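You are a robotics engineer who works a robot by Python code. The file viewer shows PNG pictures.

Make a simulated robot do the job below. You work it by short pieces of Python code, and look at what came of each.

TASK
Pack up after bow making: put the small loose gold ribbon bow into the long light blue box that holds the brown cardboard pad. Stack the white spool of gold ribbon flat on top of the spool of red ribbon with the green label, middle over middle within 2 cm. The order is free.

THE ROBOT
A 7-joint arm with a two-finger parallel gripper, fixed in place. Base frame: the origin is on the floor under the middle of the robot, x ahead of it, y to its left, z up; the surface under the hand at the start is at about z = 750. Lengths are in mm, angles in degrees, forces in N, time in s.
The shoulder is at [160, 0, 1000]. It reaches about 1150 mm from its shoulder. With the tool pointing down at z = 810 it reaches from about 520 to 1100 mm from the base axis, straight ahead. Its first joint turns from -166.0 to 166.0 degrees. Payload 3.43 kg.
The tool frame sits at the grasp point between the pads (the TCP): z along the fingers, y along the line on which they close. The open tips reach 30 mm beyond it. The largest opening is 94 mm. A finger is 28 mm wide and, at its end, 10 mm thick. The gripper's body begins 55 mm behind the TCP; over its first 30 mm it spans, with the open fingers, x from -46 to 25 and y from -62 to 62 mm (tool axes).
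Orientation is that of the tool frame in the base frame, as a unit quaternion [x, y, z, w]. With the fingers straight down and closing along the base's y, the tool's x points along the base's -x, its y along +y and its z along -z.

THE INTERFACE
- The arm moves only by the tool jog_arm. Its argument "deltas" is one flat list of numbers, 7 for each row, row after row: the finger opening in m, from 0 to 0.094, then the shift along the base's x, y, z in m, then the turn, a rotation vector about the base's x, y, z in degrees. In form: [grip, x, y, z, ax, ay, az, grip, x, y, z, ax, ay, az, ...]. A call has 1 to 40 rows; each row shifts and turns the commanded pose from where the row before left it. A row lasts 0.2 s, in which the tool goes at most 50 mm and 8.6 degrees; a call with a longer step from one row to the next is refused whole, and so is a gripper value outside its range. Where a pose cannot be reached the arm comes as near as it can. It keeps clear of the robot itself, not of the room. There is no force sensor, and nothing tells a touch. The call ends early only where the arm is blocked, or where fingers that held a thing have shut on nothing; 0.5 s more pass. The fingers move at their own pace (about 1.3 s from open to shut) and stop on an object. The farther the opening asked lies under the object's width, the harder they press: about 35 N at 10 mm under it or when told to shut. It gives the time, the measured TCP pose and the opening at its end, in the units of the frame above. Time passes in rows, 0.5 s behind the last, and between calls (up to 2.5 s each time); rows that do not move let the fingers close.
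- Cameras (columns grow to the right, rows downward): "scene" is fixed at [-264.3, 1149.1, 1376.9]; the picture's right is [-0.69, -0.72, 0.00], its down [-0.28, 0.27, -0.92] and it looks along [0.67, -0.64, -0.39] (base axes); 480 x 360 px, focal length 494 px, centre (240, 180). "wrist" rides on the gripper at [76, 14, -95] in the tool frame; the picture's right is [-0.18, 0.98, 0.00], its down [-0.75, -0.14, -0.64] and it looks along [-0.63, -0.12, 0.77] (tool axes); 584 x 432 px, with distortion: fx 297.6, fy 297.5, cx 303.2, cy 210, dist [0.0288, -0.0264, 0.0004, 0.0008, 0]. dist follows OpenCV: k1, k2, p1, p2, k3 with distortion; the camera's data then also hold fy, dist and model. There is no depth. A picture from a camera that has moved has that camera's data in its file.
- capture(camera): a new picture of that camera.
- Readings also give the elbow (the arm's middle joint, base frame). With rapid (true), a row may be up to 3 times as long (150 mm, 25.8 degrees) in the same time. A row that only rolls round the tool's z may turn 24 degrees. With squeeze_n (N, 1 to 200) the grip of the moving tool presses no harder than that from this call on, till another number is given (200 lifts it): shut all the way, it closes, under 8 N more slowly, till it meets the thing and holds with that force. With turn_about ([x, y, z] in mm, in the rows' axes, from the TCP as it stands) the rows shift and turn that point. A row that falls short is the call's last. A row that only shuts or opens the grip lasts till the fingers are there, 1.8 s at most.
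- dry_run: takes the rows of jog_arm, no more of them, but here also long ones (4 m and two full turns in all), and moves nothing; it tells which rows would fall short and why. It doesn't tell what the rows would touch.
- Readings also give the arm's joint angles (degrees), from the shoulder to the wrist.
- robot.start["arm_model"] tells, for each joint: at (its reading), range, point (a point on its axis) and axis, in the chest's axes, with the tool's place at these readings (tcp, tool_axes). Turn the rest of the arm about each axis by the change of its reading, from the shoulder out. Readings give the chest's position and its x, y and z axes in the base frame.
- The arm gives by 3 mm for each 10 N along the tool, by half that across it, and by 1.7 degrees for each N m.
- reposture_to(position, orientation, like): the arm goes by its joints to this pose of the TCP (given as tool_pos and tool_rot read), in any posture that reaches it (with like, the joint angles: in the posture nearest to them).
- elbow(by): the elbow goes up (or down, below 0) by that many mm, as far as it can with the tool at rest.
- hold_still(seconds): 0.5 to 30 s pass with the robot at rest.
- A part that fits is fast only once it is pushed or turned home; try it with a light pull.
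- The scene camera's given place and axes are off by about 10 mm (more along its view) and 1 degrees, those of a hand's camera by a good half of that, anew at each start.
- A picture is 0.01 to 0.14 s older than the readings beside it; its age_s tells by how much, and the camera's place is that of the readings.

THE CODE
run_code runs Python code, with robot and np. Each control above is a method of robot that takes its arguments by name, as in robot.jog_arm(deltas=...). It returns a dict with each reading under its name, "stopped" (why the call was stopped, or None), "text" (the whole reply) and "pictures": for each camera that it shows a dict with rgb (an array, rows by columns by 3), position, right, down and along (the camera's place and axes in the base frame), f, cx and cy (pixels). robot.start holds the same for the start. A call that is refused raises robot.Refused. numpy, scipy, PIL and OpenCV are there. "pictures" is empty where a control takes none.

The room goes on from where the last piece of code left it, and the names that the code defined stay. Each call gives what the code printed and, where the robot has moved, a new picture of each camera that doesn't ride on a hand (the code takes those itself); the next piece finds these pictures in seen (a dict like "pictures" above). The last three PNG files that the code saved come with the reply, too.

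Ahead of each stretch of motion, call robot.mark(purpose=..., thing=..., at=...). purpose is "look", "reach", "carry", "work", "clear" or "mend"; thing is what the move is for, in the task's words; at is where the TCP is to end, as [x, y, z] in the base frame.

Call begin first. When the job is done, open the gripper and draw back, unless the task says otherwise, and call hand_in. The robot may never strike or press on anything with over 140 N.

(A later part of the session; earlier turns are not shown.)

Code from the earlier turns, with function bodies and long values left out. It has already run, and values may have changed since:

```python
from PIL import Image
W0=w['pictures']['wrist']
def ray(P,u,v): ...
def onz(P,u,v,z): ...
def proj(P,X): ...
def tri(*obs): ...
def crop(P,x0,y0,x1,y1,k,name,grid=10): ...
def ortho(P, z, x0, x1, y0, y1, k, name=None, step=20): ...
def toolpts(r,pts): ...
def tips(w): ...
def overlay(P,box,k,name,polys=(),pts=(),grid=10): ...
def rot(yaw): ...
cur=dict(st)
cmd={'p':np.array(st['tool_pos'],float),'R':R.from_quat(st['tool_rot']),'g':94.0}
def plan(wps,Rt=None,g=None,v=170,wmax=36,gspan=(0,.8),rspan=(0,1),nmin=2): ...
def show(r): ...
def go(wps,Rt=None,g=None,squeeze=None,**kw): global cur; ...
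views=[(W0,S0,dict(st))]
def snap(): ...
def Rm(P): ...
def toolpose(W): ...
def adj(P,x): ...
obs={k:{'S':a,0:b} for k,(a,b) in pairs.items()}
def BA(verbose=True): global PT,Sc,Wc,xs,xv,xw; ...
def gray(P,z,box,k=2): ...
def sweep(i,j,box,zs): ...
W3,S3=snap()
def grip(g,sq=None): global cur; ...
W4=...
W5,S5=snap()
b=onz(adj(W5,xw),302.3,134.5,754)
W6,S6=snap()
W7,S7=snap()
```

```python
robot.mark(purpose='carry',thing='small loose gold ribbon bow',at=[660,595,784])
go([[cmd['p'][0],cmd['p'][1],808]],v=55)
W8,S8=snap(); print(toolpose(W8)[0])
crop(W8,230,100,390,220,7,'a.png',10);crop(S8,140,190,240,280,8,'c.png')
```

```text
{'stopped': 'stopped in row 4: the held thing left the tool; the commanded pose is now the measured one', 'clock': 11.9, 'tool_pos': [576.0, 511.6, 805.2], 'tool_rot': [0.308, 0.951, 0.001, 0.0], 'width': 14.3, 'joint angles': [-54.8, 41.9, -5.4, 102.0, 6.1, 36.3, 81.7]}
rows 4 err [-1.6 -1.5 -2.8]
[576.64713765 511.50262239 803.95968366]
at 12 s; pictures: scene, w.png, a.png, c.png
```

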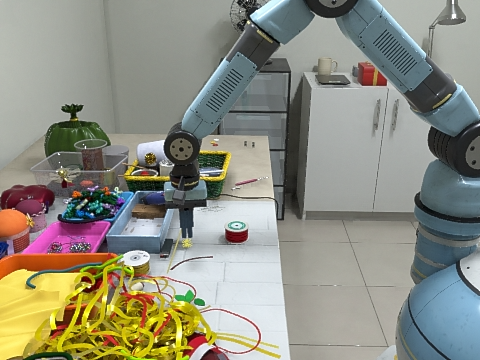

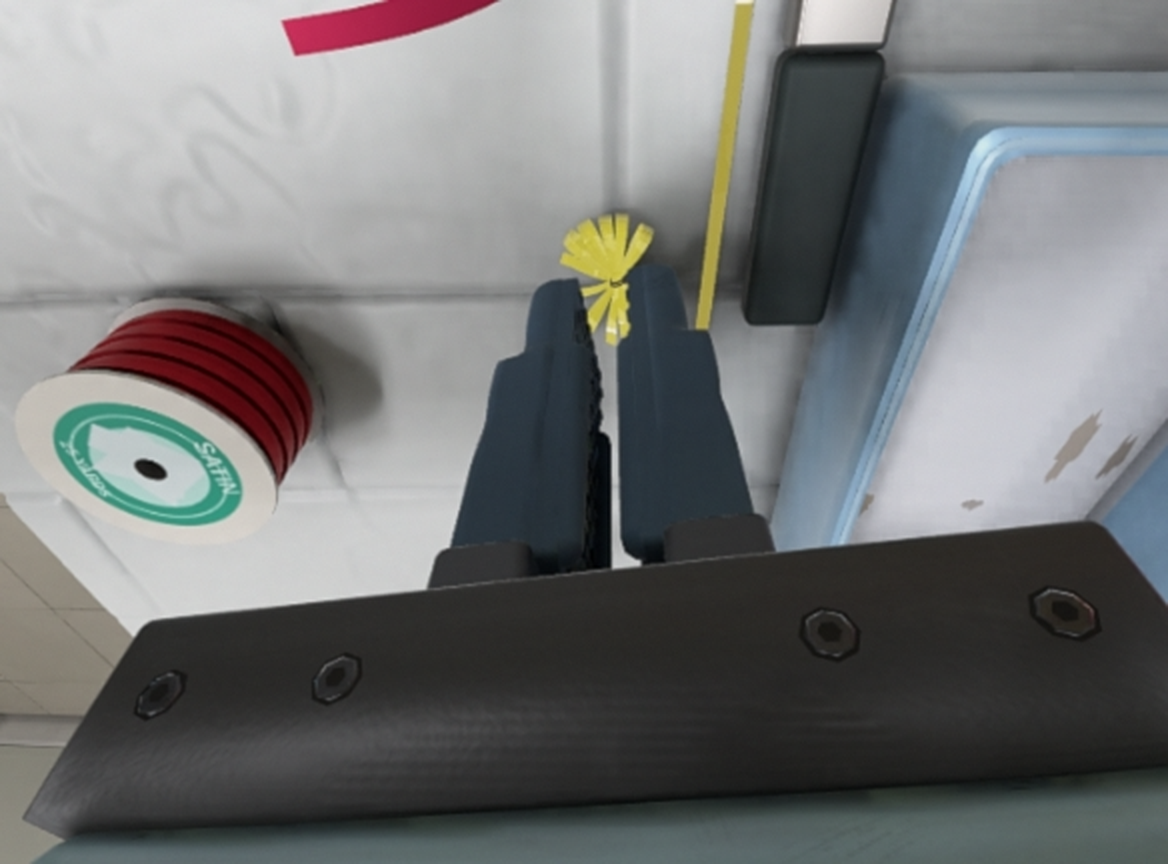

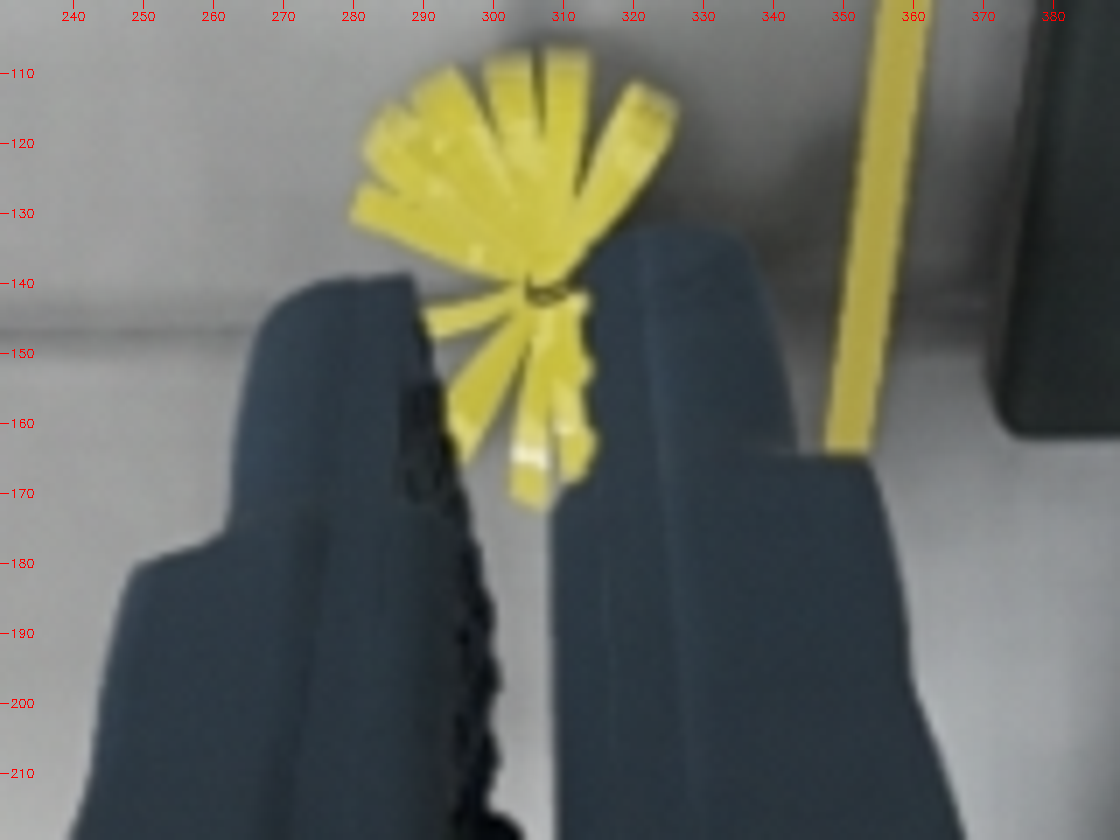

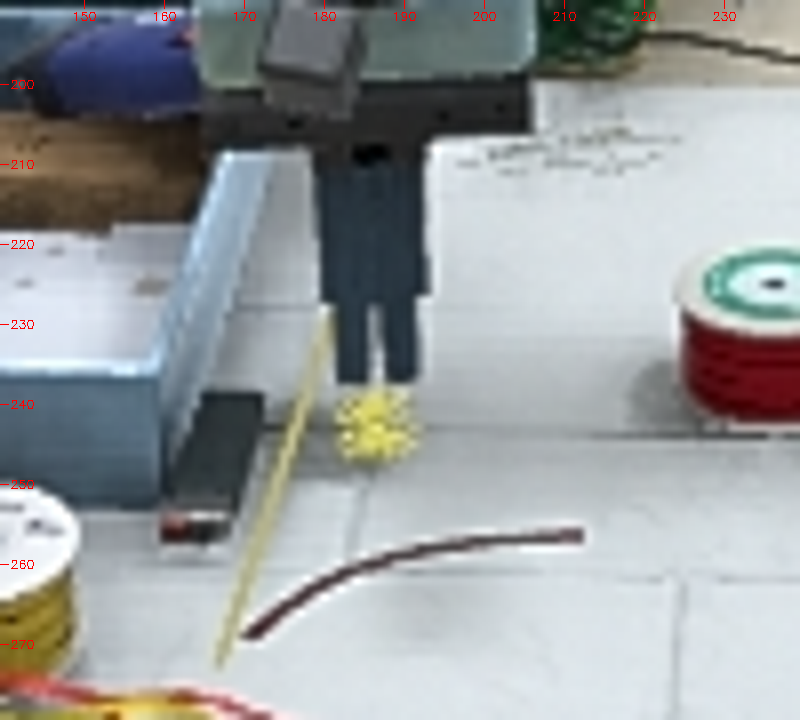

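```python
W9,S9=snap(); print(toolpose(W9)[0])
ims=[ortho(adj(w,xw),754,548,608,482,542,8,step=10) for w in (W3,W4,W5,W6,W7,W8)]
Image.fromarray(np.vstack([np.hstack(ims[:3]),np.hstack(ims[3:])])).save('a.png')
crop(W0,415,45,460,92,20,'b.png',5)
```

```text
[577.25589756 511.34133694 803.52946456]
at 12 s; pictures: w.png, a.png, b.png
```

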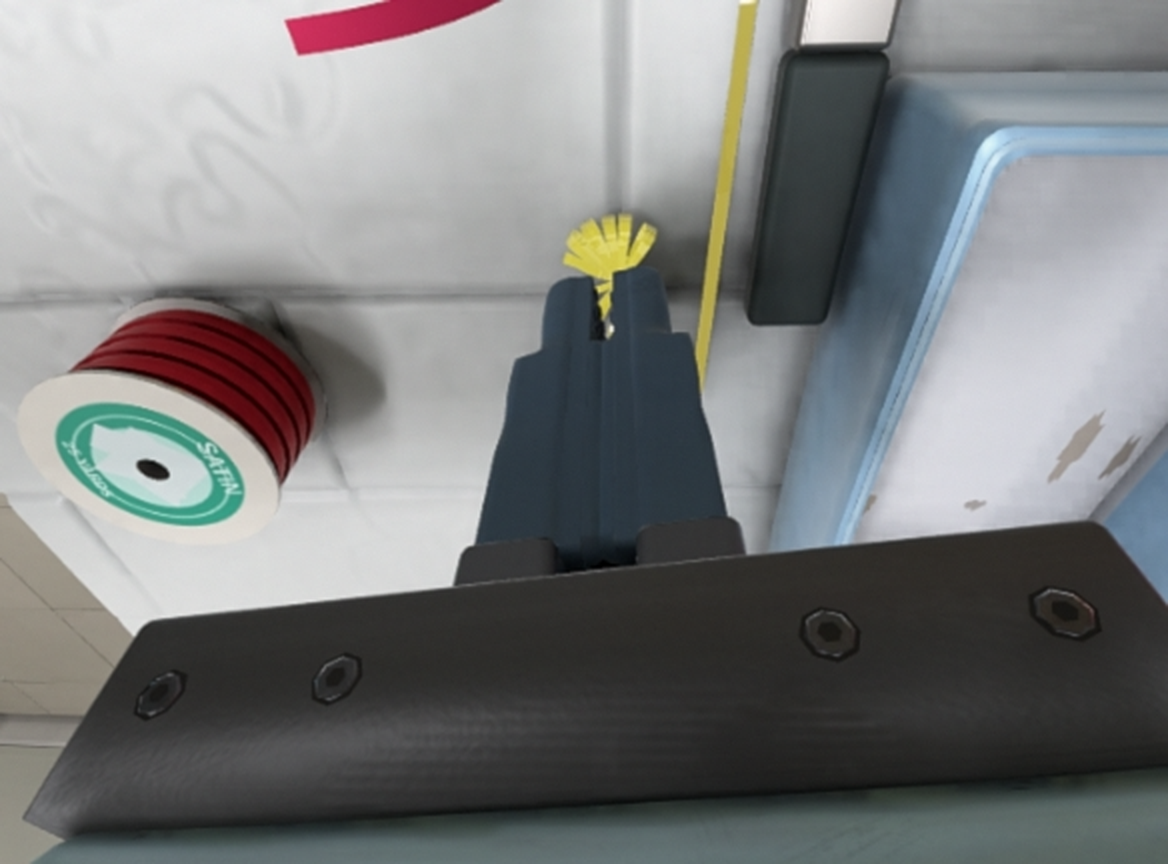

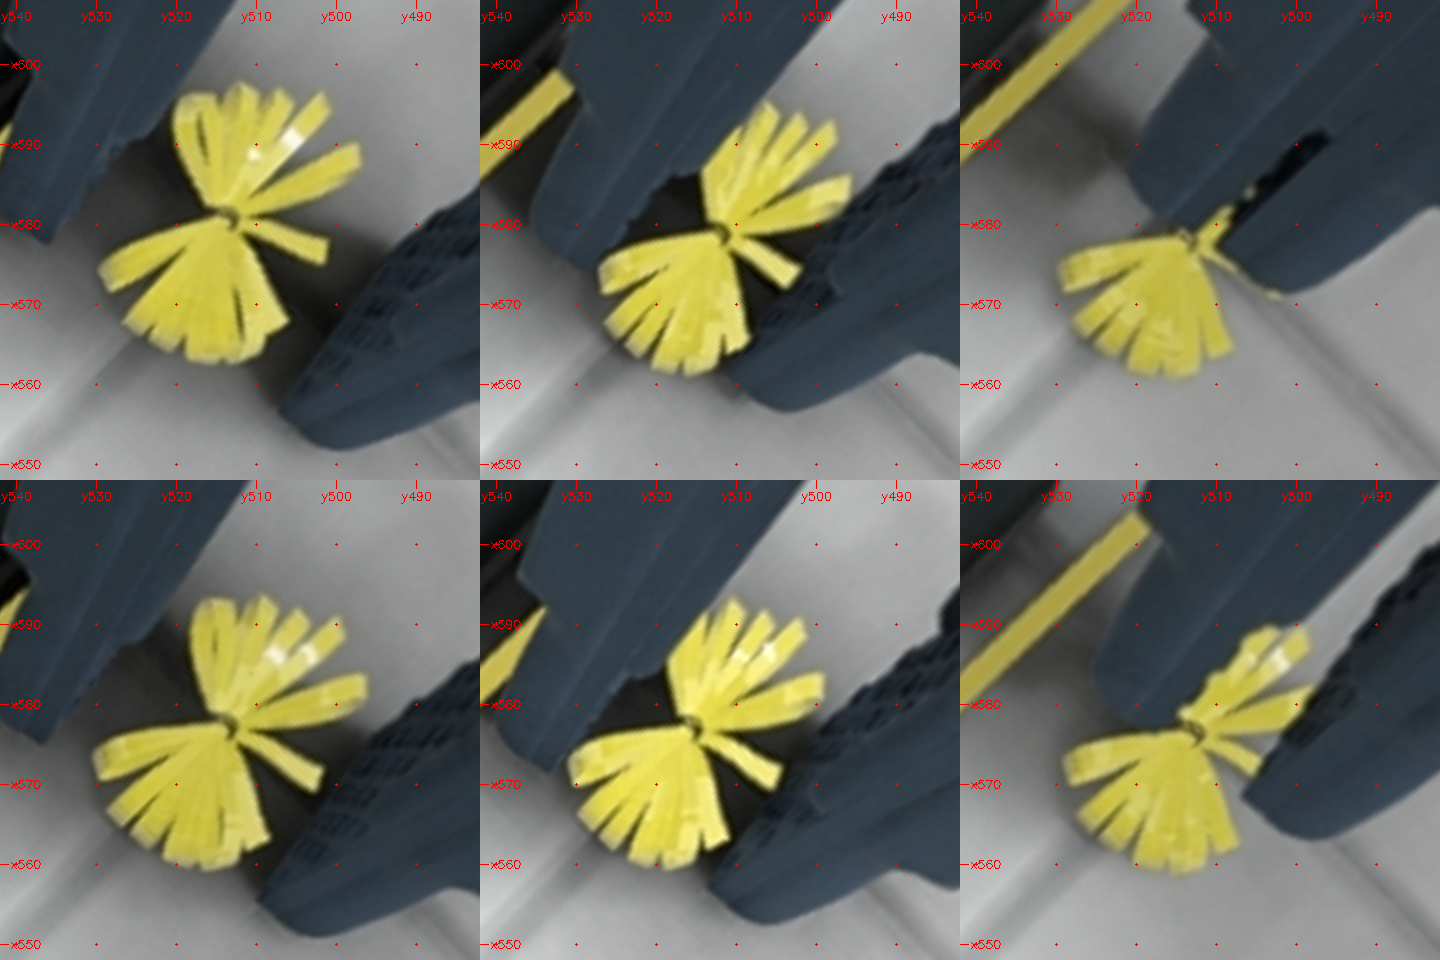

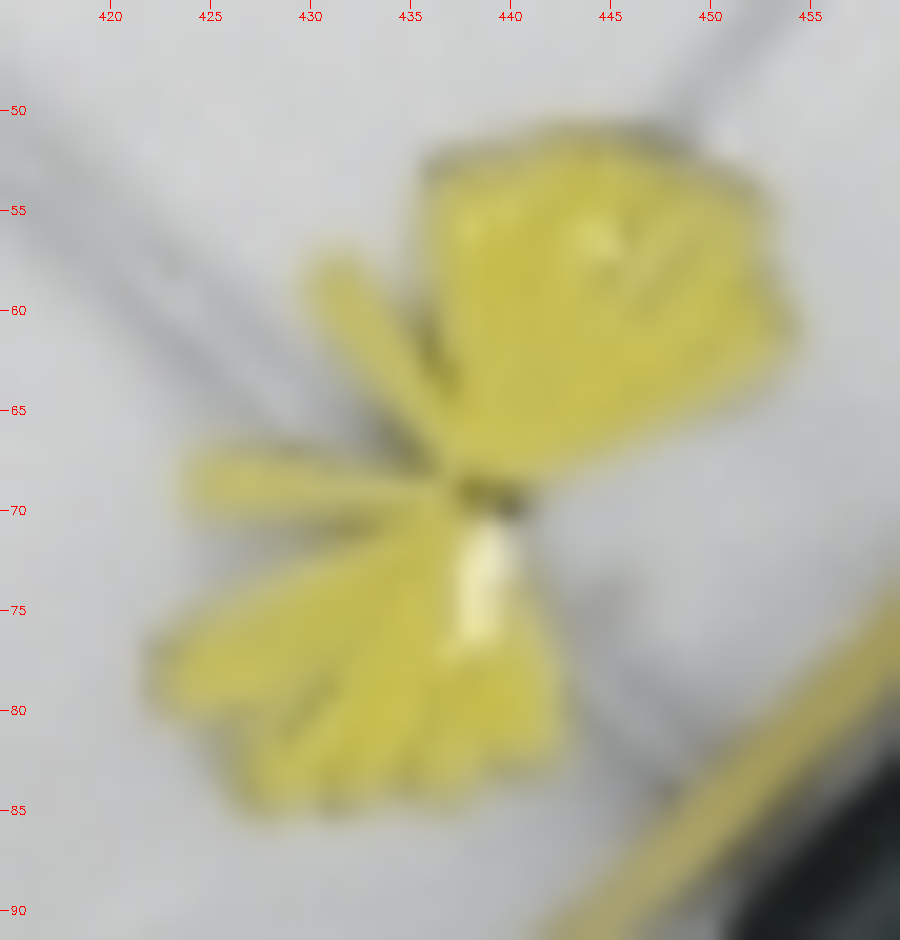

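```python
cmd['p']=(toolpose(W8)[0]+toolpose(W9)[0])/2
robot.mark(purpose='mend',thing='small loose gold ribbon bow',at=[575,511.5,779])
go([[575,511.5,802]],rot(45),44,wmax=75,squeeze=20)
W10,S10=snap(); print(toolpose(W10)[0])
crop(W10,250,90,370,200,9,'a.png',10);crop(W6,250,110,370,220,9,'b.png',10)
```

```text
{'stopped': None, 'clock': 14.4, 'tool_pos': [575.4, 512.6, 802.7], 'tool_rot': [-0.386, 0.923, -0.002, 0.0], 'width': 44.6, 'joint angles': [-40.5, 42.8, 14.4, 102.1, -16.5, 37.2, 19.1]}
rows 8 err [0.4 1.1 0.7]
[574.76327511 512.6533089  801.60255362]
at 14 s; pictures: scene, w.png, a.png, b.png
```

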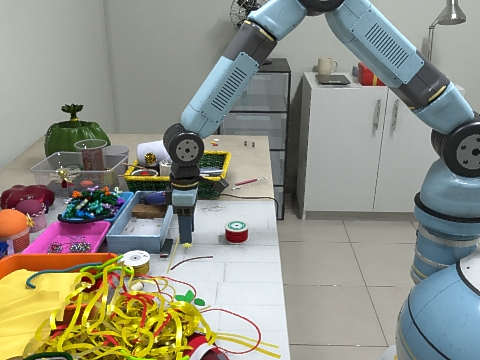

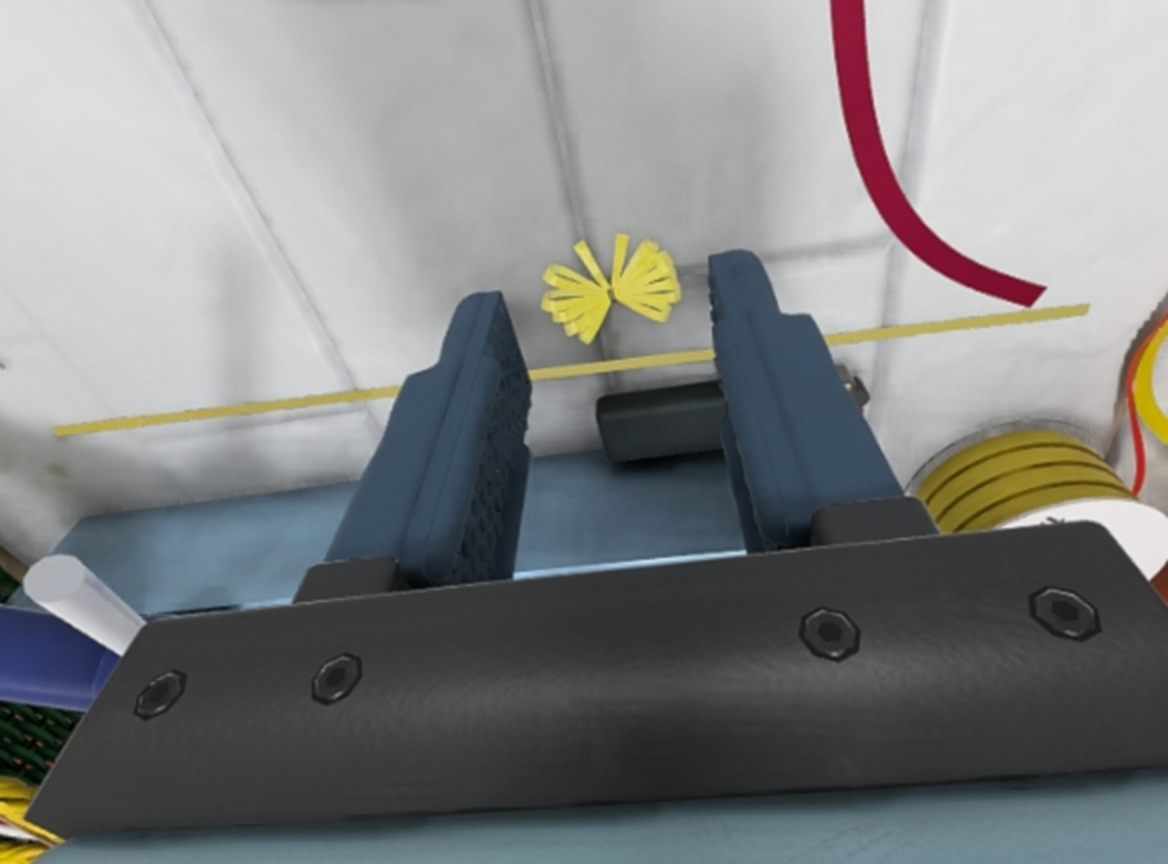

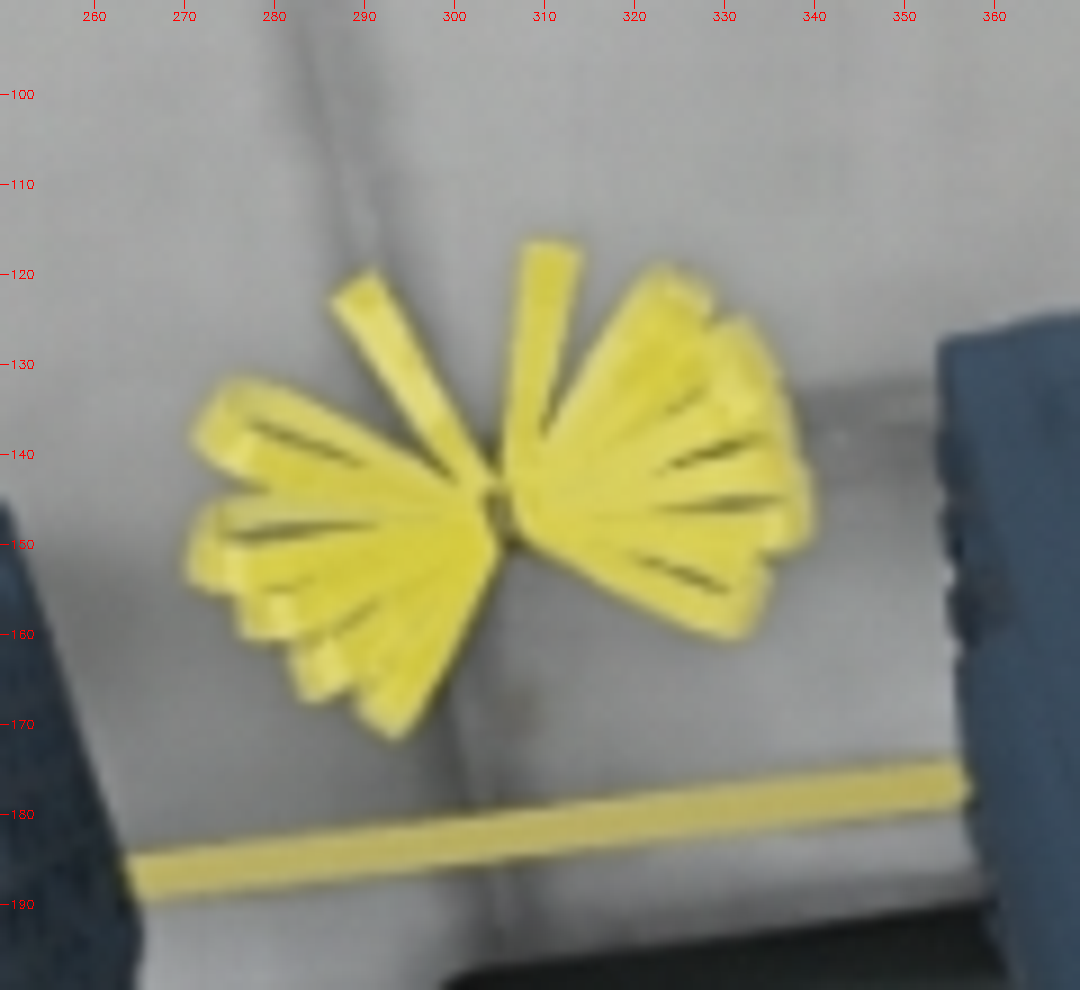

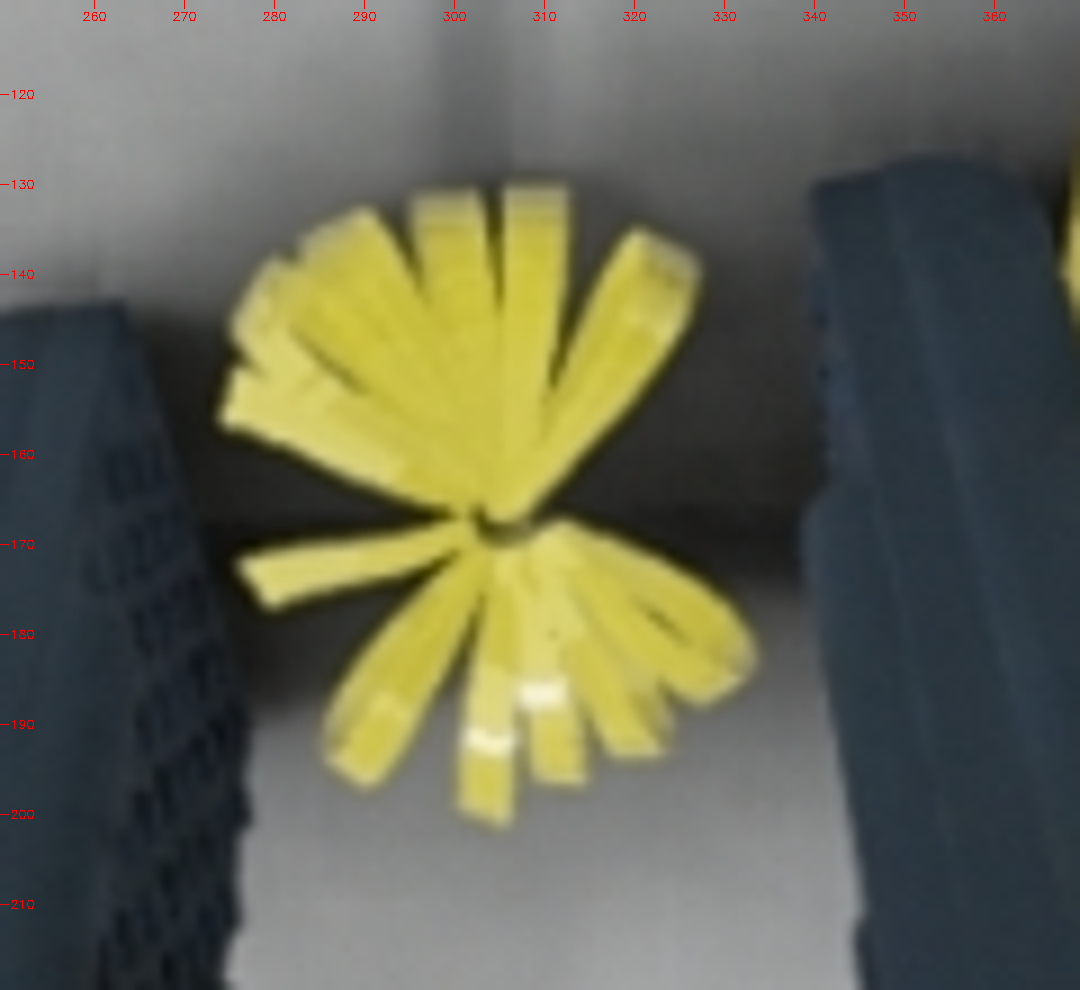

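```python
print(len(views))
obs['glue'][10]=(26.5,290.5); obs['spot'][10]=(29,235.3)
obs['smudge']={1:(326,74.5),10:(306.5,168)}
obs['knot2']={8:(307.5,141.3),10:(305,146.5)}
obs['tailB']={8:(280.3,128.5),10:(311,116.7)}
obs['red'][8]=(75.2,234.3); obs['red'][3]=(40.2,269.5); obs['red'][6]=(40.5,272.3)
obs['st2'][8]=(486.3,252.2)
obs['rib']={2:(139,10.5),8:(141,10.3),6:(106.3,19.5)}
obs['rib2']={2:(145.5,27),8:(147.3,27.3),6:(115,40)}
obs['lightA']={10:(433,198.5),0:(523.8,40.5)}
del obs['lightA']
BA()
ims=[ortho(Wc[i],z,548,608,482,542,8,step=10) for i in (8,10) for z in (749,754,758)]
Image.fromarray(np.vstack([np.hstack(ims[:3]),np.hstack(ims[3:])])).save('a.png')
p,Rt=toolpose(W10); print('glue in tool',Rt.T@(PT['glue']-p), xv[10].round(2))
crop(S10,140,170,240,280,8,'c.png')
```

```text
11
cost 12.148517096794926 xw [-1.42  0.74  6.09 -0.09  0.22 -0.21] xs [ 2.58  2.58  7.44 -0.59  0.42 -0.2 ] fz [-0.39  1.01  0.04]
red [515.7 403.9 785.2] [0.6 0.9 1.1] [0.1, 0.7, 0.8, 0.2, 0.8, 0.5, 0.3, 0.2]
bow [580.5 513.9 754.1] [0.7 0.7 1.6] [0.6, 0.3, 1.2, 0.3, 0.5]
stick [723.2 400.2 749.5] [2.1 1.4 2.4] [0.3, 0.1, 0.3]
boxA [585.6 584.8 797.3] [0.9 0.7 1.7] [0.5, 0.5, 0.6]
boxC [832.4 484.1 795.4] [3.1 1.5 2.5] [0.1, 0.1]
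glue [622.9 446.1 841.1] [1.  0.6 1.2] [0.5, 0.1, 0.2, 0.0]
sw [723.  469.8 820.5] [2.2 1.2 2.2] [0.2, 0.2]
lighter [566.4 594.7 756.3] [1.1 1.1 1.8] [0.1, 0.1]
paper [597.8 177.3 746.2] [1.8 2.4 2.6] [0.1, 0.2, 0.2]
spot [742.5 399.2 747.3] [2.2 1.2 2. ] [0.1, 0.6, 0.3, 0.2]
st1 [722.9 573.6 752.8] [2.3 0.8 2.2] [0.3, 0.2, 0.2]
st2 [726.7 538.4 752.4] [2.5 0.9 2.2] [0.1, 0.3, 0.2, 0.3]
st3 [762.5 541.2 750.9] [3.2 1.3 3.2] [0.1, 0.1]
st4 [738.4 581.4 752.3] [2.3 0.9 2.2] [0.2, 0.0, 0.1]
boxB [669.6 670.8 797.4] [1.6 1.1 2. ] [0.1, 0.2]
tail1 [577.9 499.8 750.4] [0.8 0.8 1.9] [0.3, 0.2, 0.1]
smudge [588.9 522.9 748.1] [1.  0.7 2.2] [0.0, 0.0]
knot2 [576.3 512.8 753.4] [0.7 0.5 1.6] [0.3, 0.3]
tailB [562.7 506.9 749.9] [0.7 0.5 1.6] [0.1, 0.1]
rib [487.7 505.  746.8] [1.9 2.9 6.6] [0.3, 0.3, 0.6]
rib2 [492.8 501.5 748.1] [1.7 3.  6.6] [0.2, 0.2, 0.1]
glue in tool [ 13.67519621 -81.04030567 -39.34615057] [-0.18  0.19 -0.09 -0.01 -0.01 -0.01]
at 14 s; pictures: a.png, c.png
```

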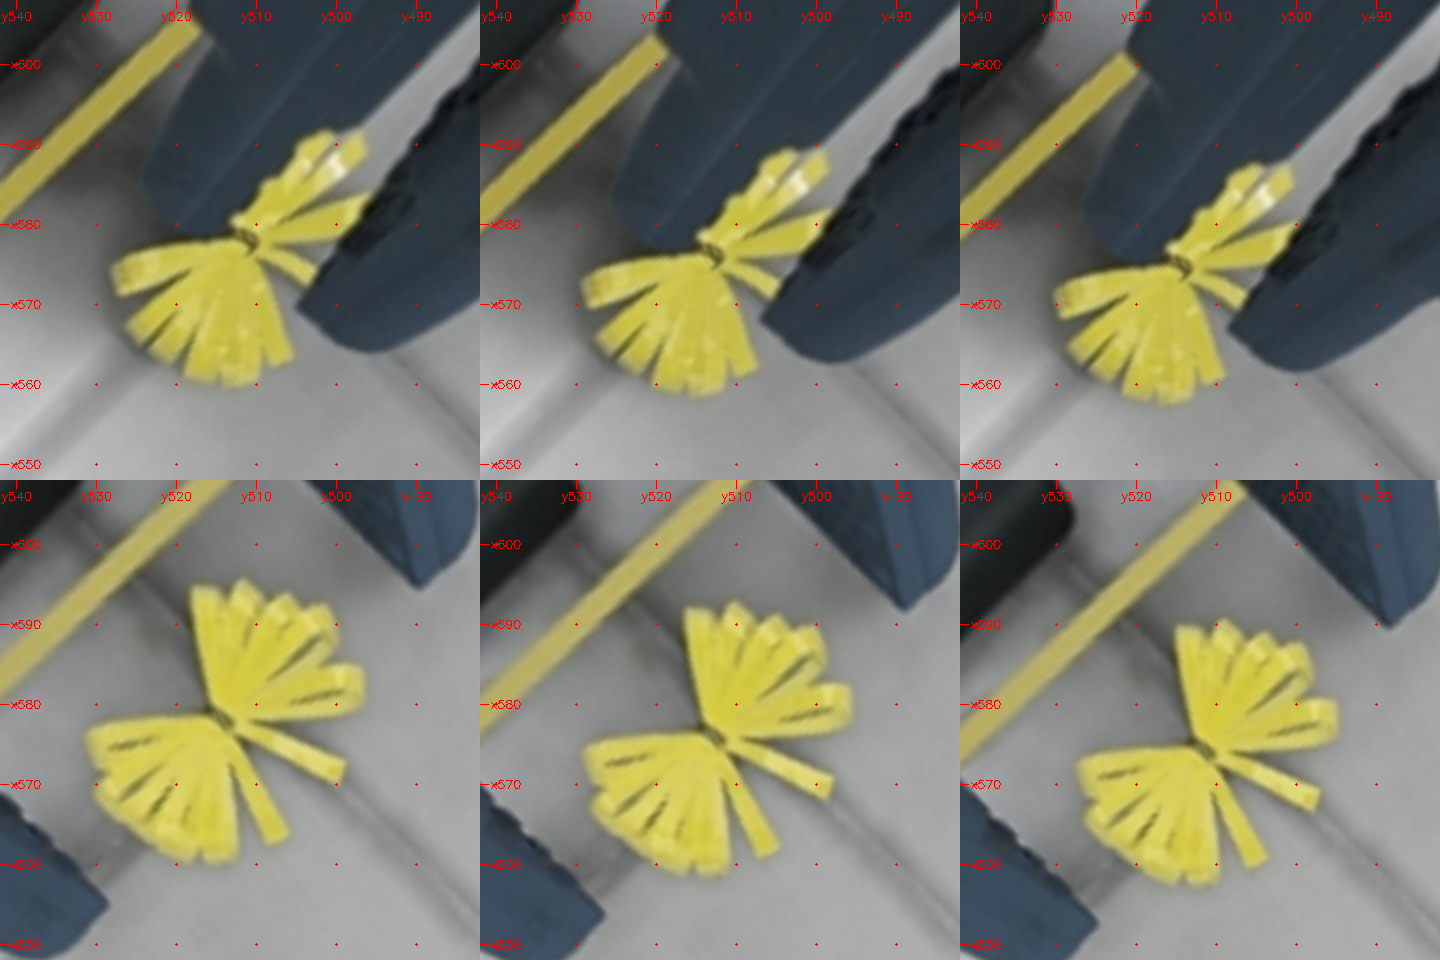

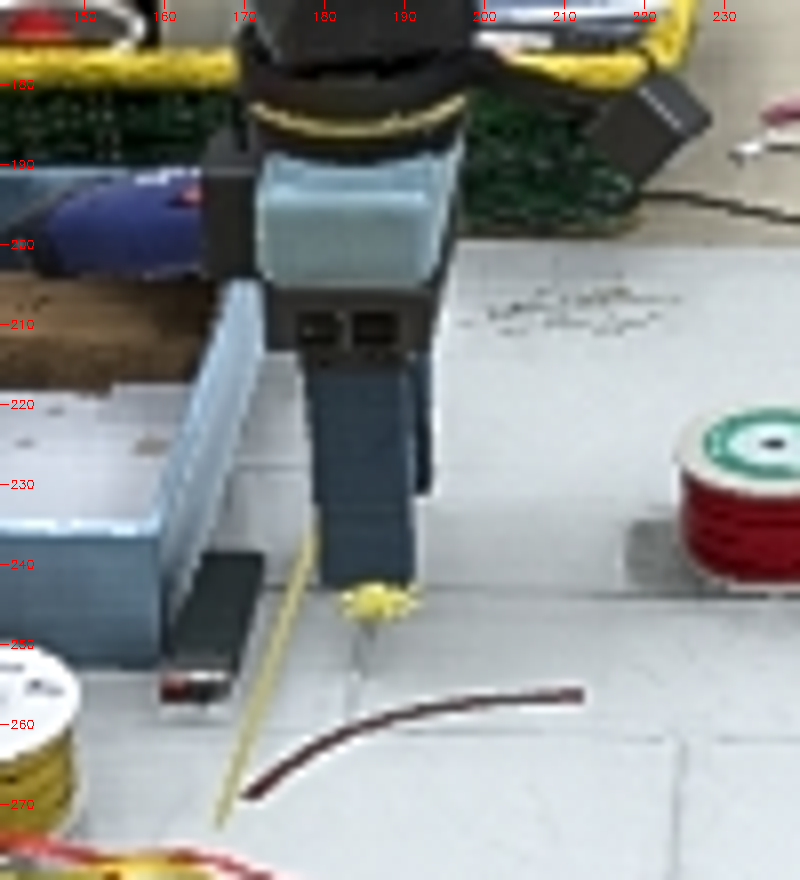

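```python
def sync(W): cmd['p']=(np.array(cur['tool_pos'])+2*toolpose(W)[0])/3
sync(W10)
go([[575.6,512.0,777.8]],v=45)
W11,S11=snap(); print(toolpose(W11)[0])
crop(W11,230,100,390,220,7,'a.png',10)
if cur['stopped'] is None:
    grip(0,3)
    W12,S12=snap(); print(toolpose(W12)[0])
    crop(W12,230,100,390,220,7,'b.png',10)
```

```text
{'stopped': None, 'clock': 15.6, 'tool_pos': [575.0, 510.7, 779.4], 'tool_rot': [-0.384, 0.923, 0.0, 0.001], 'width': 44.3, 'joint angles': [-41.0, 44.7, 13.7, 102.3, -16.9, 35.1, 19.7]}
rows 4 err [-0.6 -1.3  1.6]
[574.26994587 511.69917848 779.92217196]
{'stopped': None, 'clock': 16.6, 'tool_pos': [575.3, 511.0, 779.4], 'tool_rot': [-0.383, 0.924, 0.0, 0.0], 'width': 35.6, 'joint angles': [-41.0, 44.7, 13.7, 102.2, -16.9, 35.1, 19.8]}
[574.45310878 511.95819038 780.01247646]
at 17 s; pictures: scene, a.png, w.png, b.png
```

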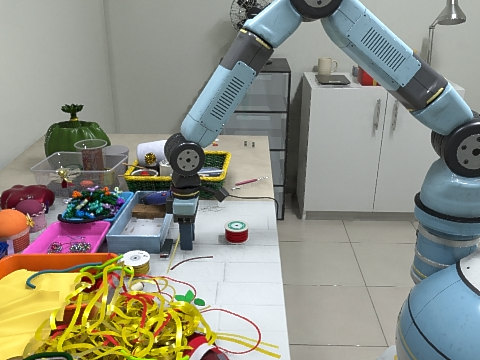

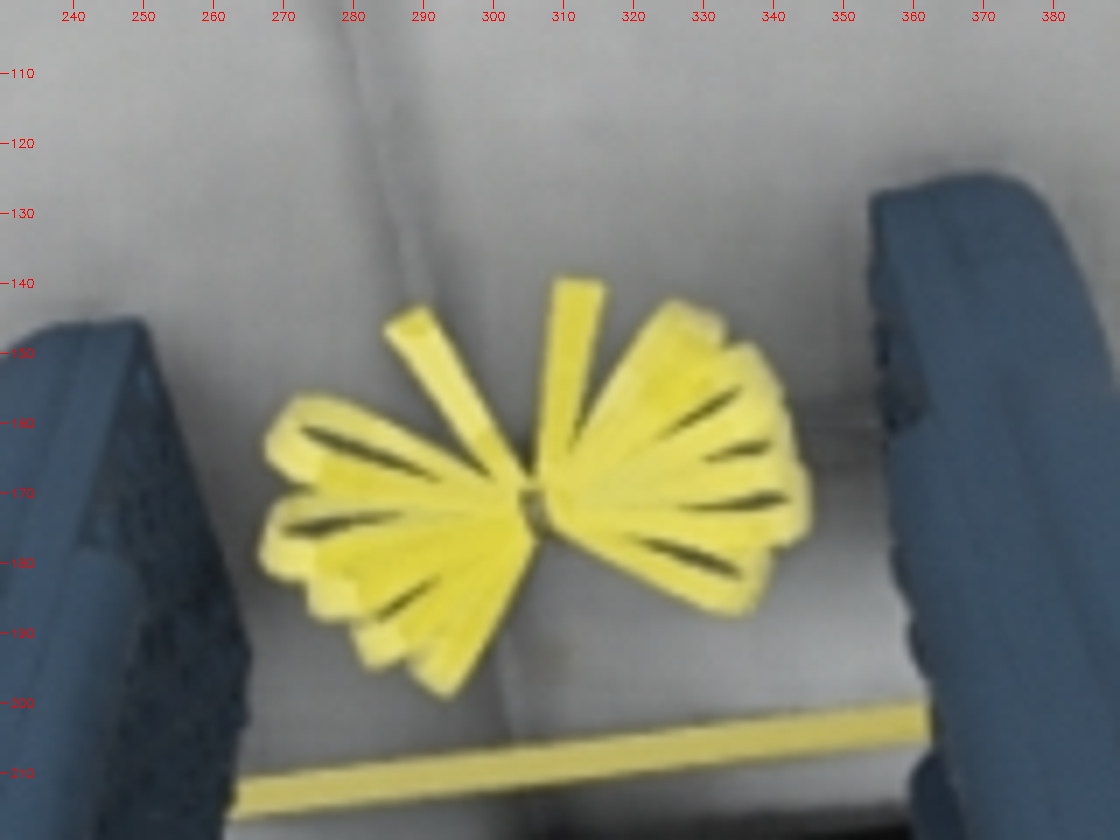

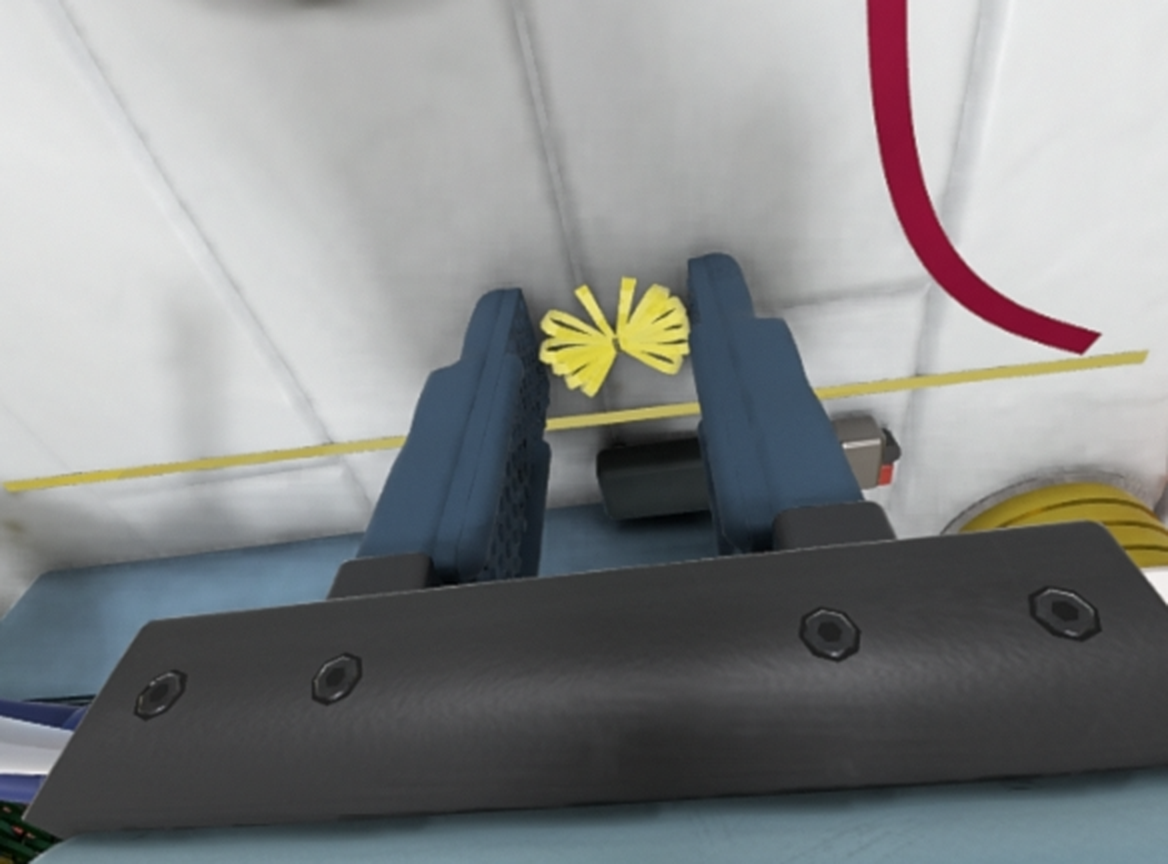

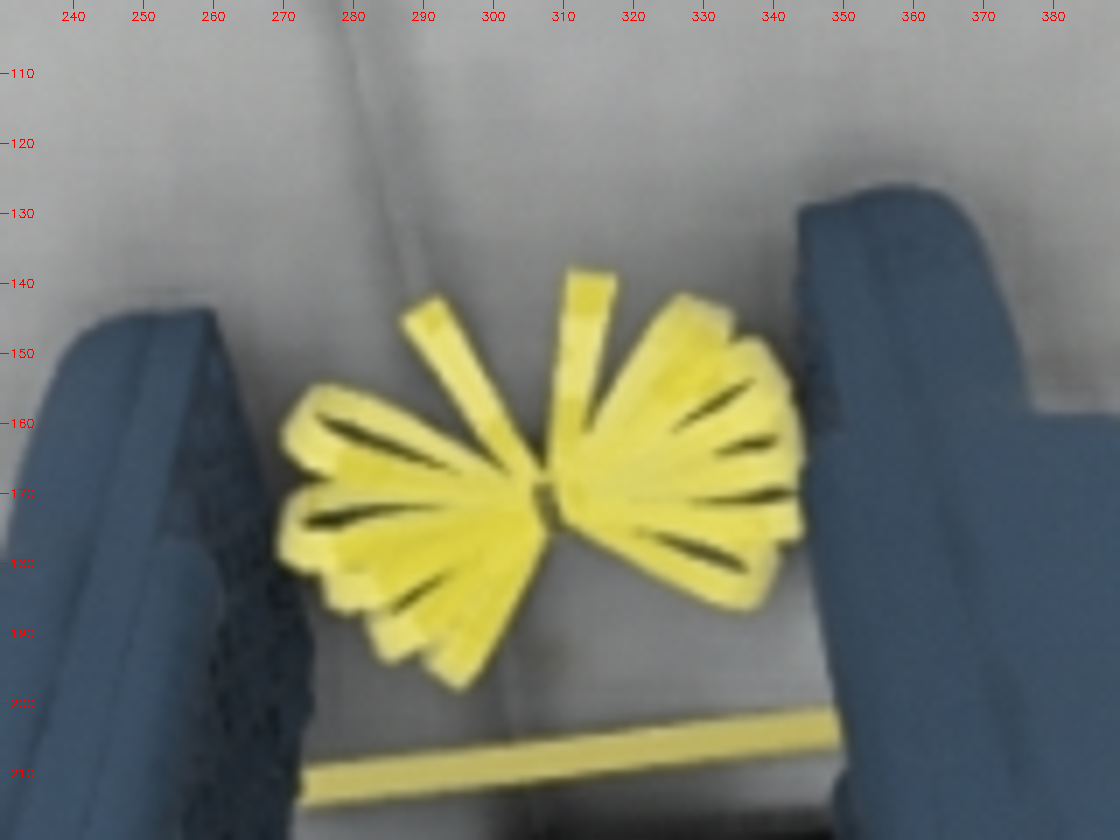

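```python
robot.mark(purpose='carry',thing='small loose gold ribbon bow',at=[660,595,784])
go([[cmd['p'][0],cmd['p'][1],797]],v=32)
W13,S13=snap(); print(toolpose(W13)[0])
crop(W13,230,100,390,220,7,'a.png',10);crop(S13,140,190,240,280,8,'c.png')
```

```text
{'stopped': None, 'clock': 18.5, 'tool_pos': [575.8, 510.4, 798.1], 'tool_rot': [-0.383, 0.924, 0.0, -0.001], 'width': 35.1, 'joint angles': [-40.4, 43.1, 14.3, 102.3, -16.3, 36.8, 19.1]}
rows 5 err [ 0.2 -1.6  1.1]
[574.01541077 511.38354293 798.0454216 ]
at 19 s; pictures: scene, w.png, a.png, c.png
```

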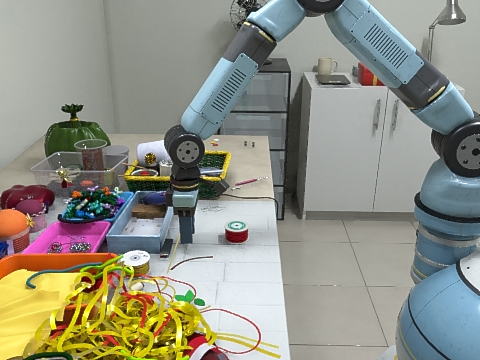

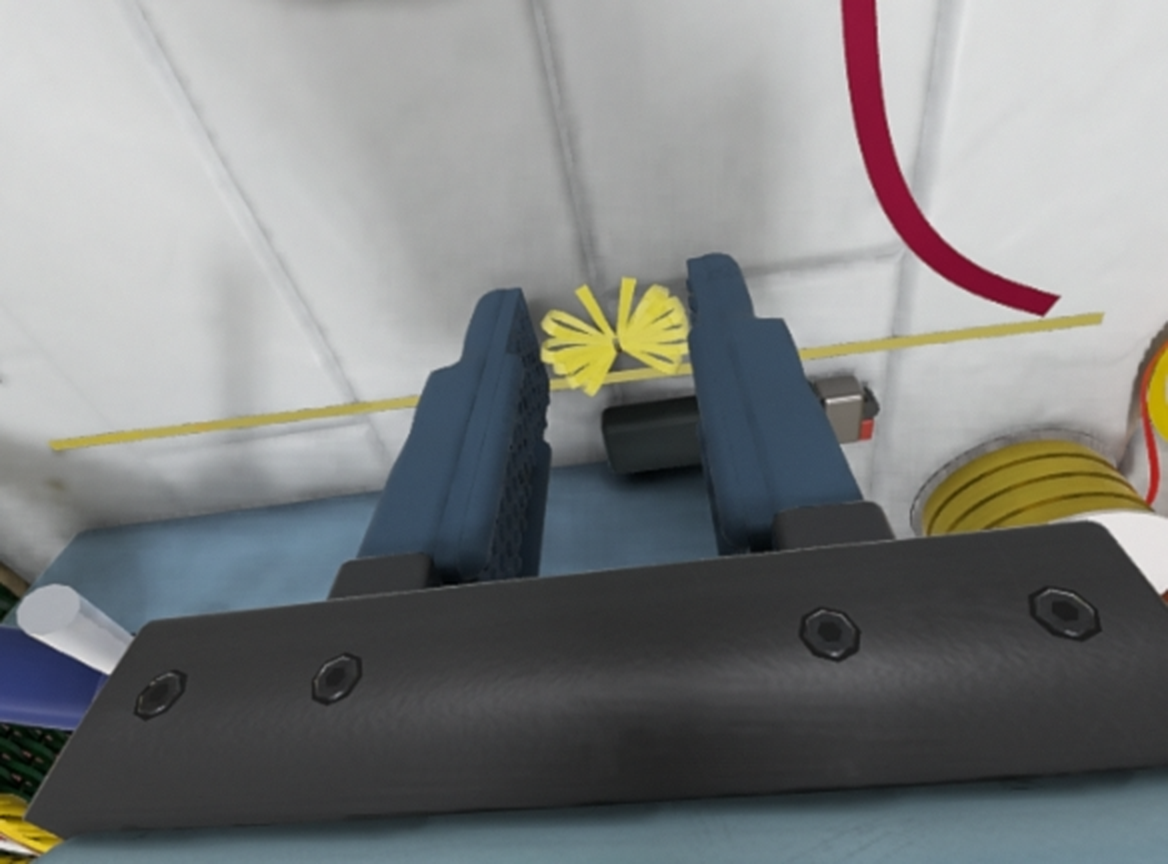

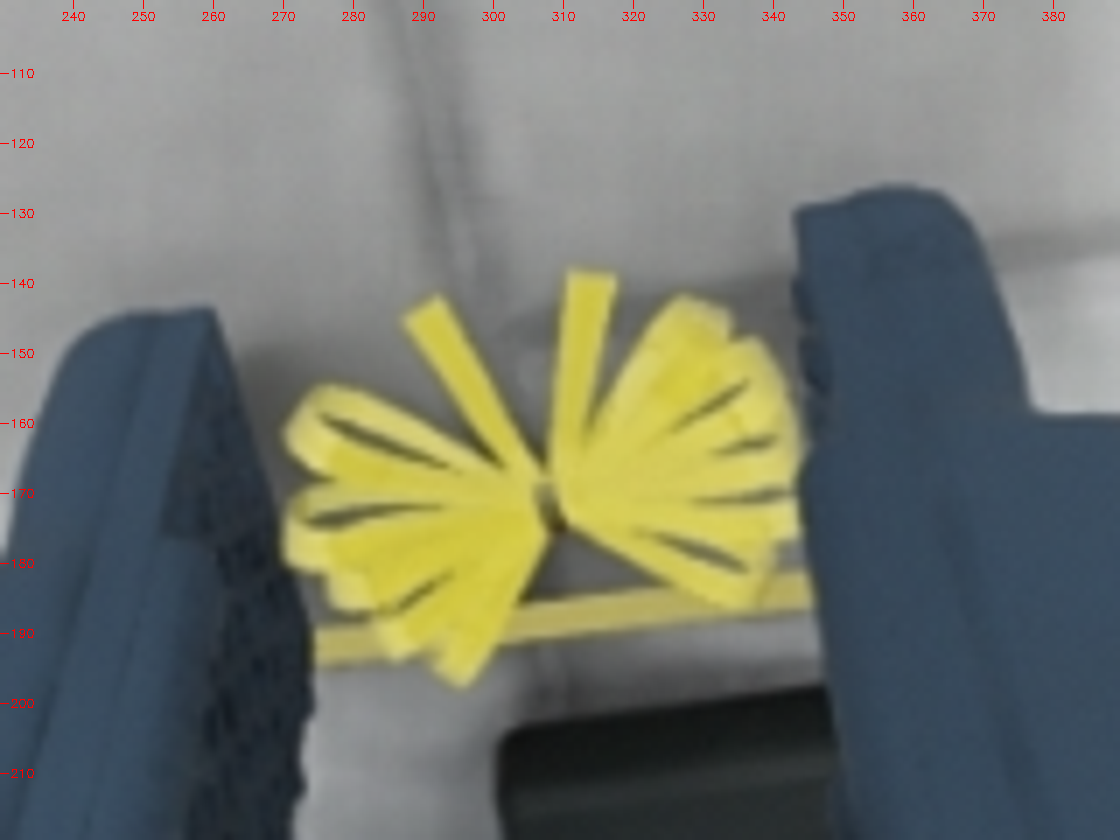

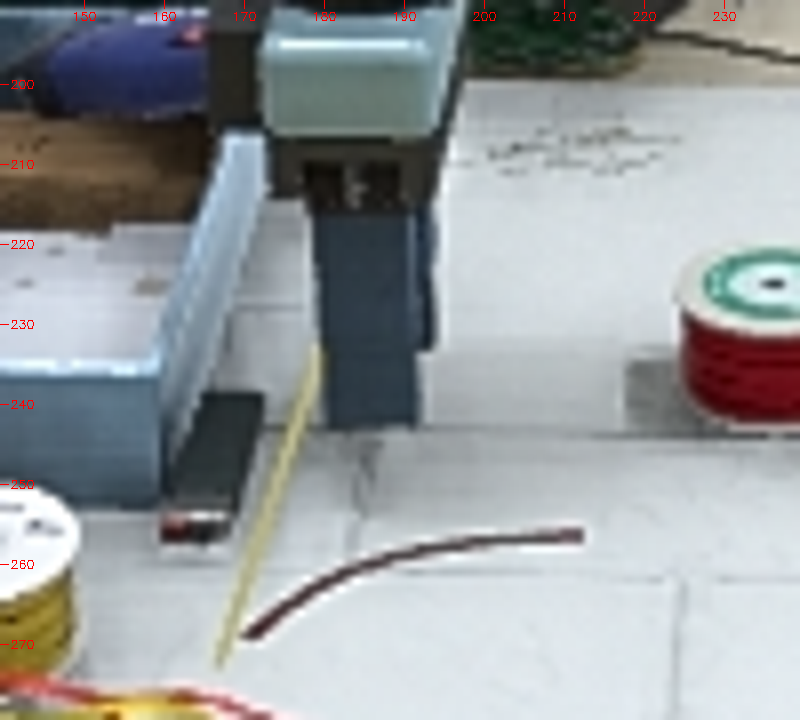

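```python
robot.mark(purpose='carry',thing='small loose gold ribbon bow',at=[673,582,784])
wps=[[577,514,835],[595,528,856],[650,568,856],[671,581,835],[673,582,783.5]]
rows,p,_,_=plan(wps,v=120); print((cmd['p']+np.cumsum(rows[:,1:4],0)*1000).round(0))
go(wps,v=120)
W14,S14=snap(); print(toolpose(W14)[0])
crop(S14,90,170,210,280,8,'c.png')
```

```text
[[576. 512. 801.]
 [576. 512. 811.]
 [577. 513. 829.]
 [584. 520. 849.]
 [601. 532. 856.]
 [619. 546. 856.]
 [638. 560. 856.]
 [656. 572. 854.]
 [670. 581. 838.]
 [672. 582. 815.]
 [673. 582. 798.]
 [673. 582. 787.]
 [673. 582. 784.]]
{'stopped': None, 'clock': 21.6, 'tool_pos': [671.7, 581.1, 786.8], 'tool_rot': [-0.383, 0.924, 0.0, 0.0], 'width': 23.3, 'joint angles': [-39.9, 53.8, 14.3, 80.4, -15.7, 47.7, 14.1]}
rows 13 err [-1.3 -0.9  3.3]
[672.08344813 581.33844458 786.4628398 ]
at 22 s; pictures: scene, w.png, c.png
```

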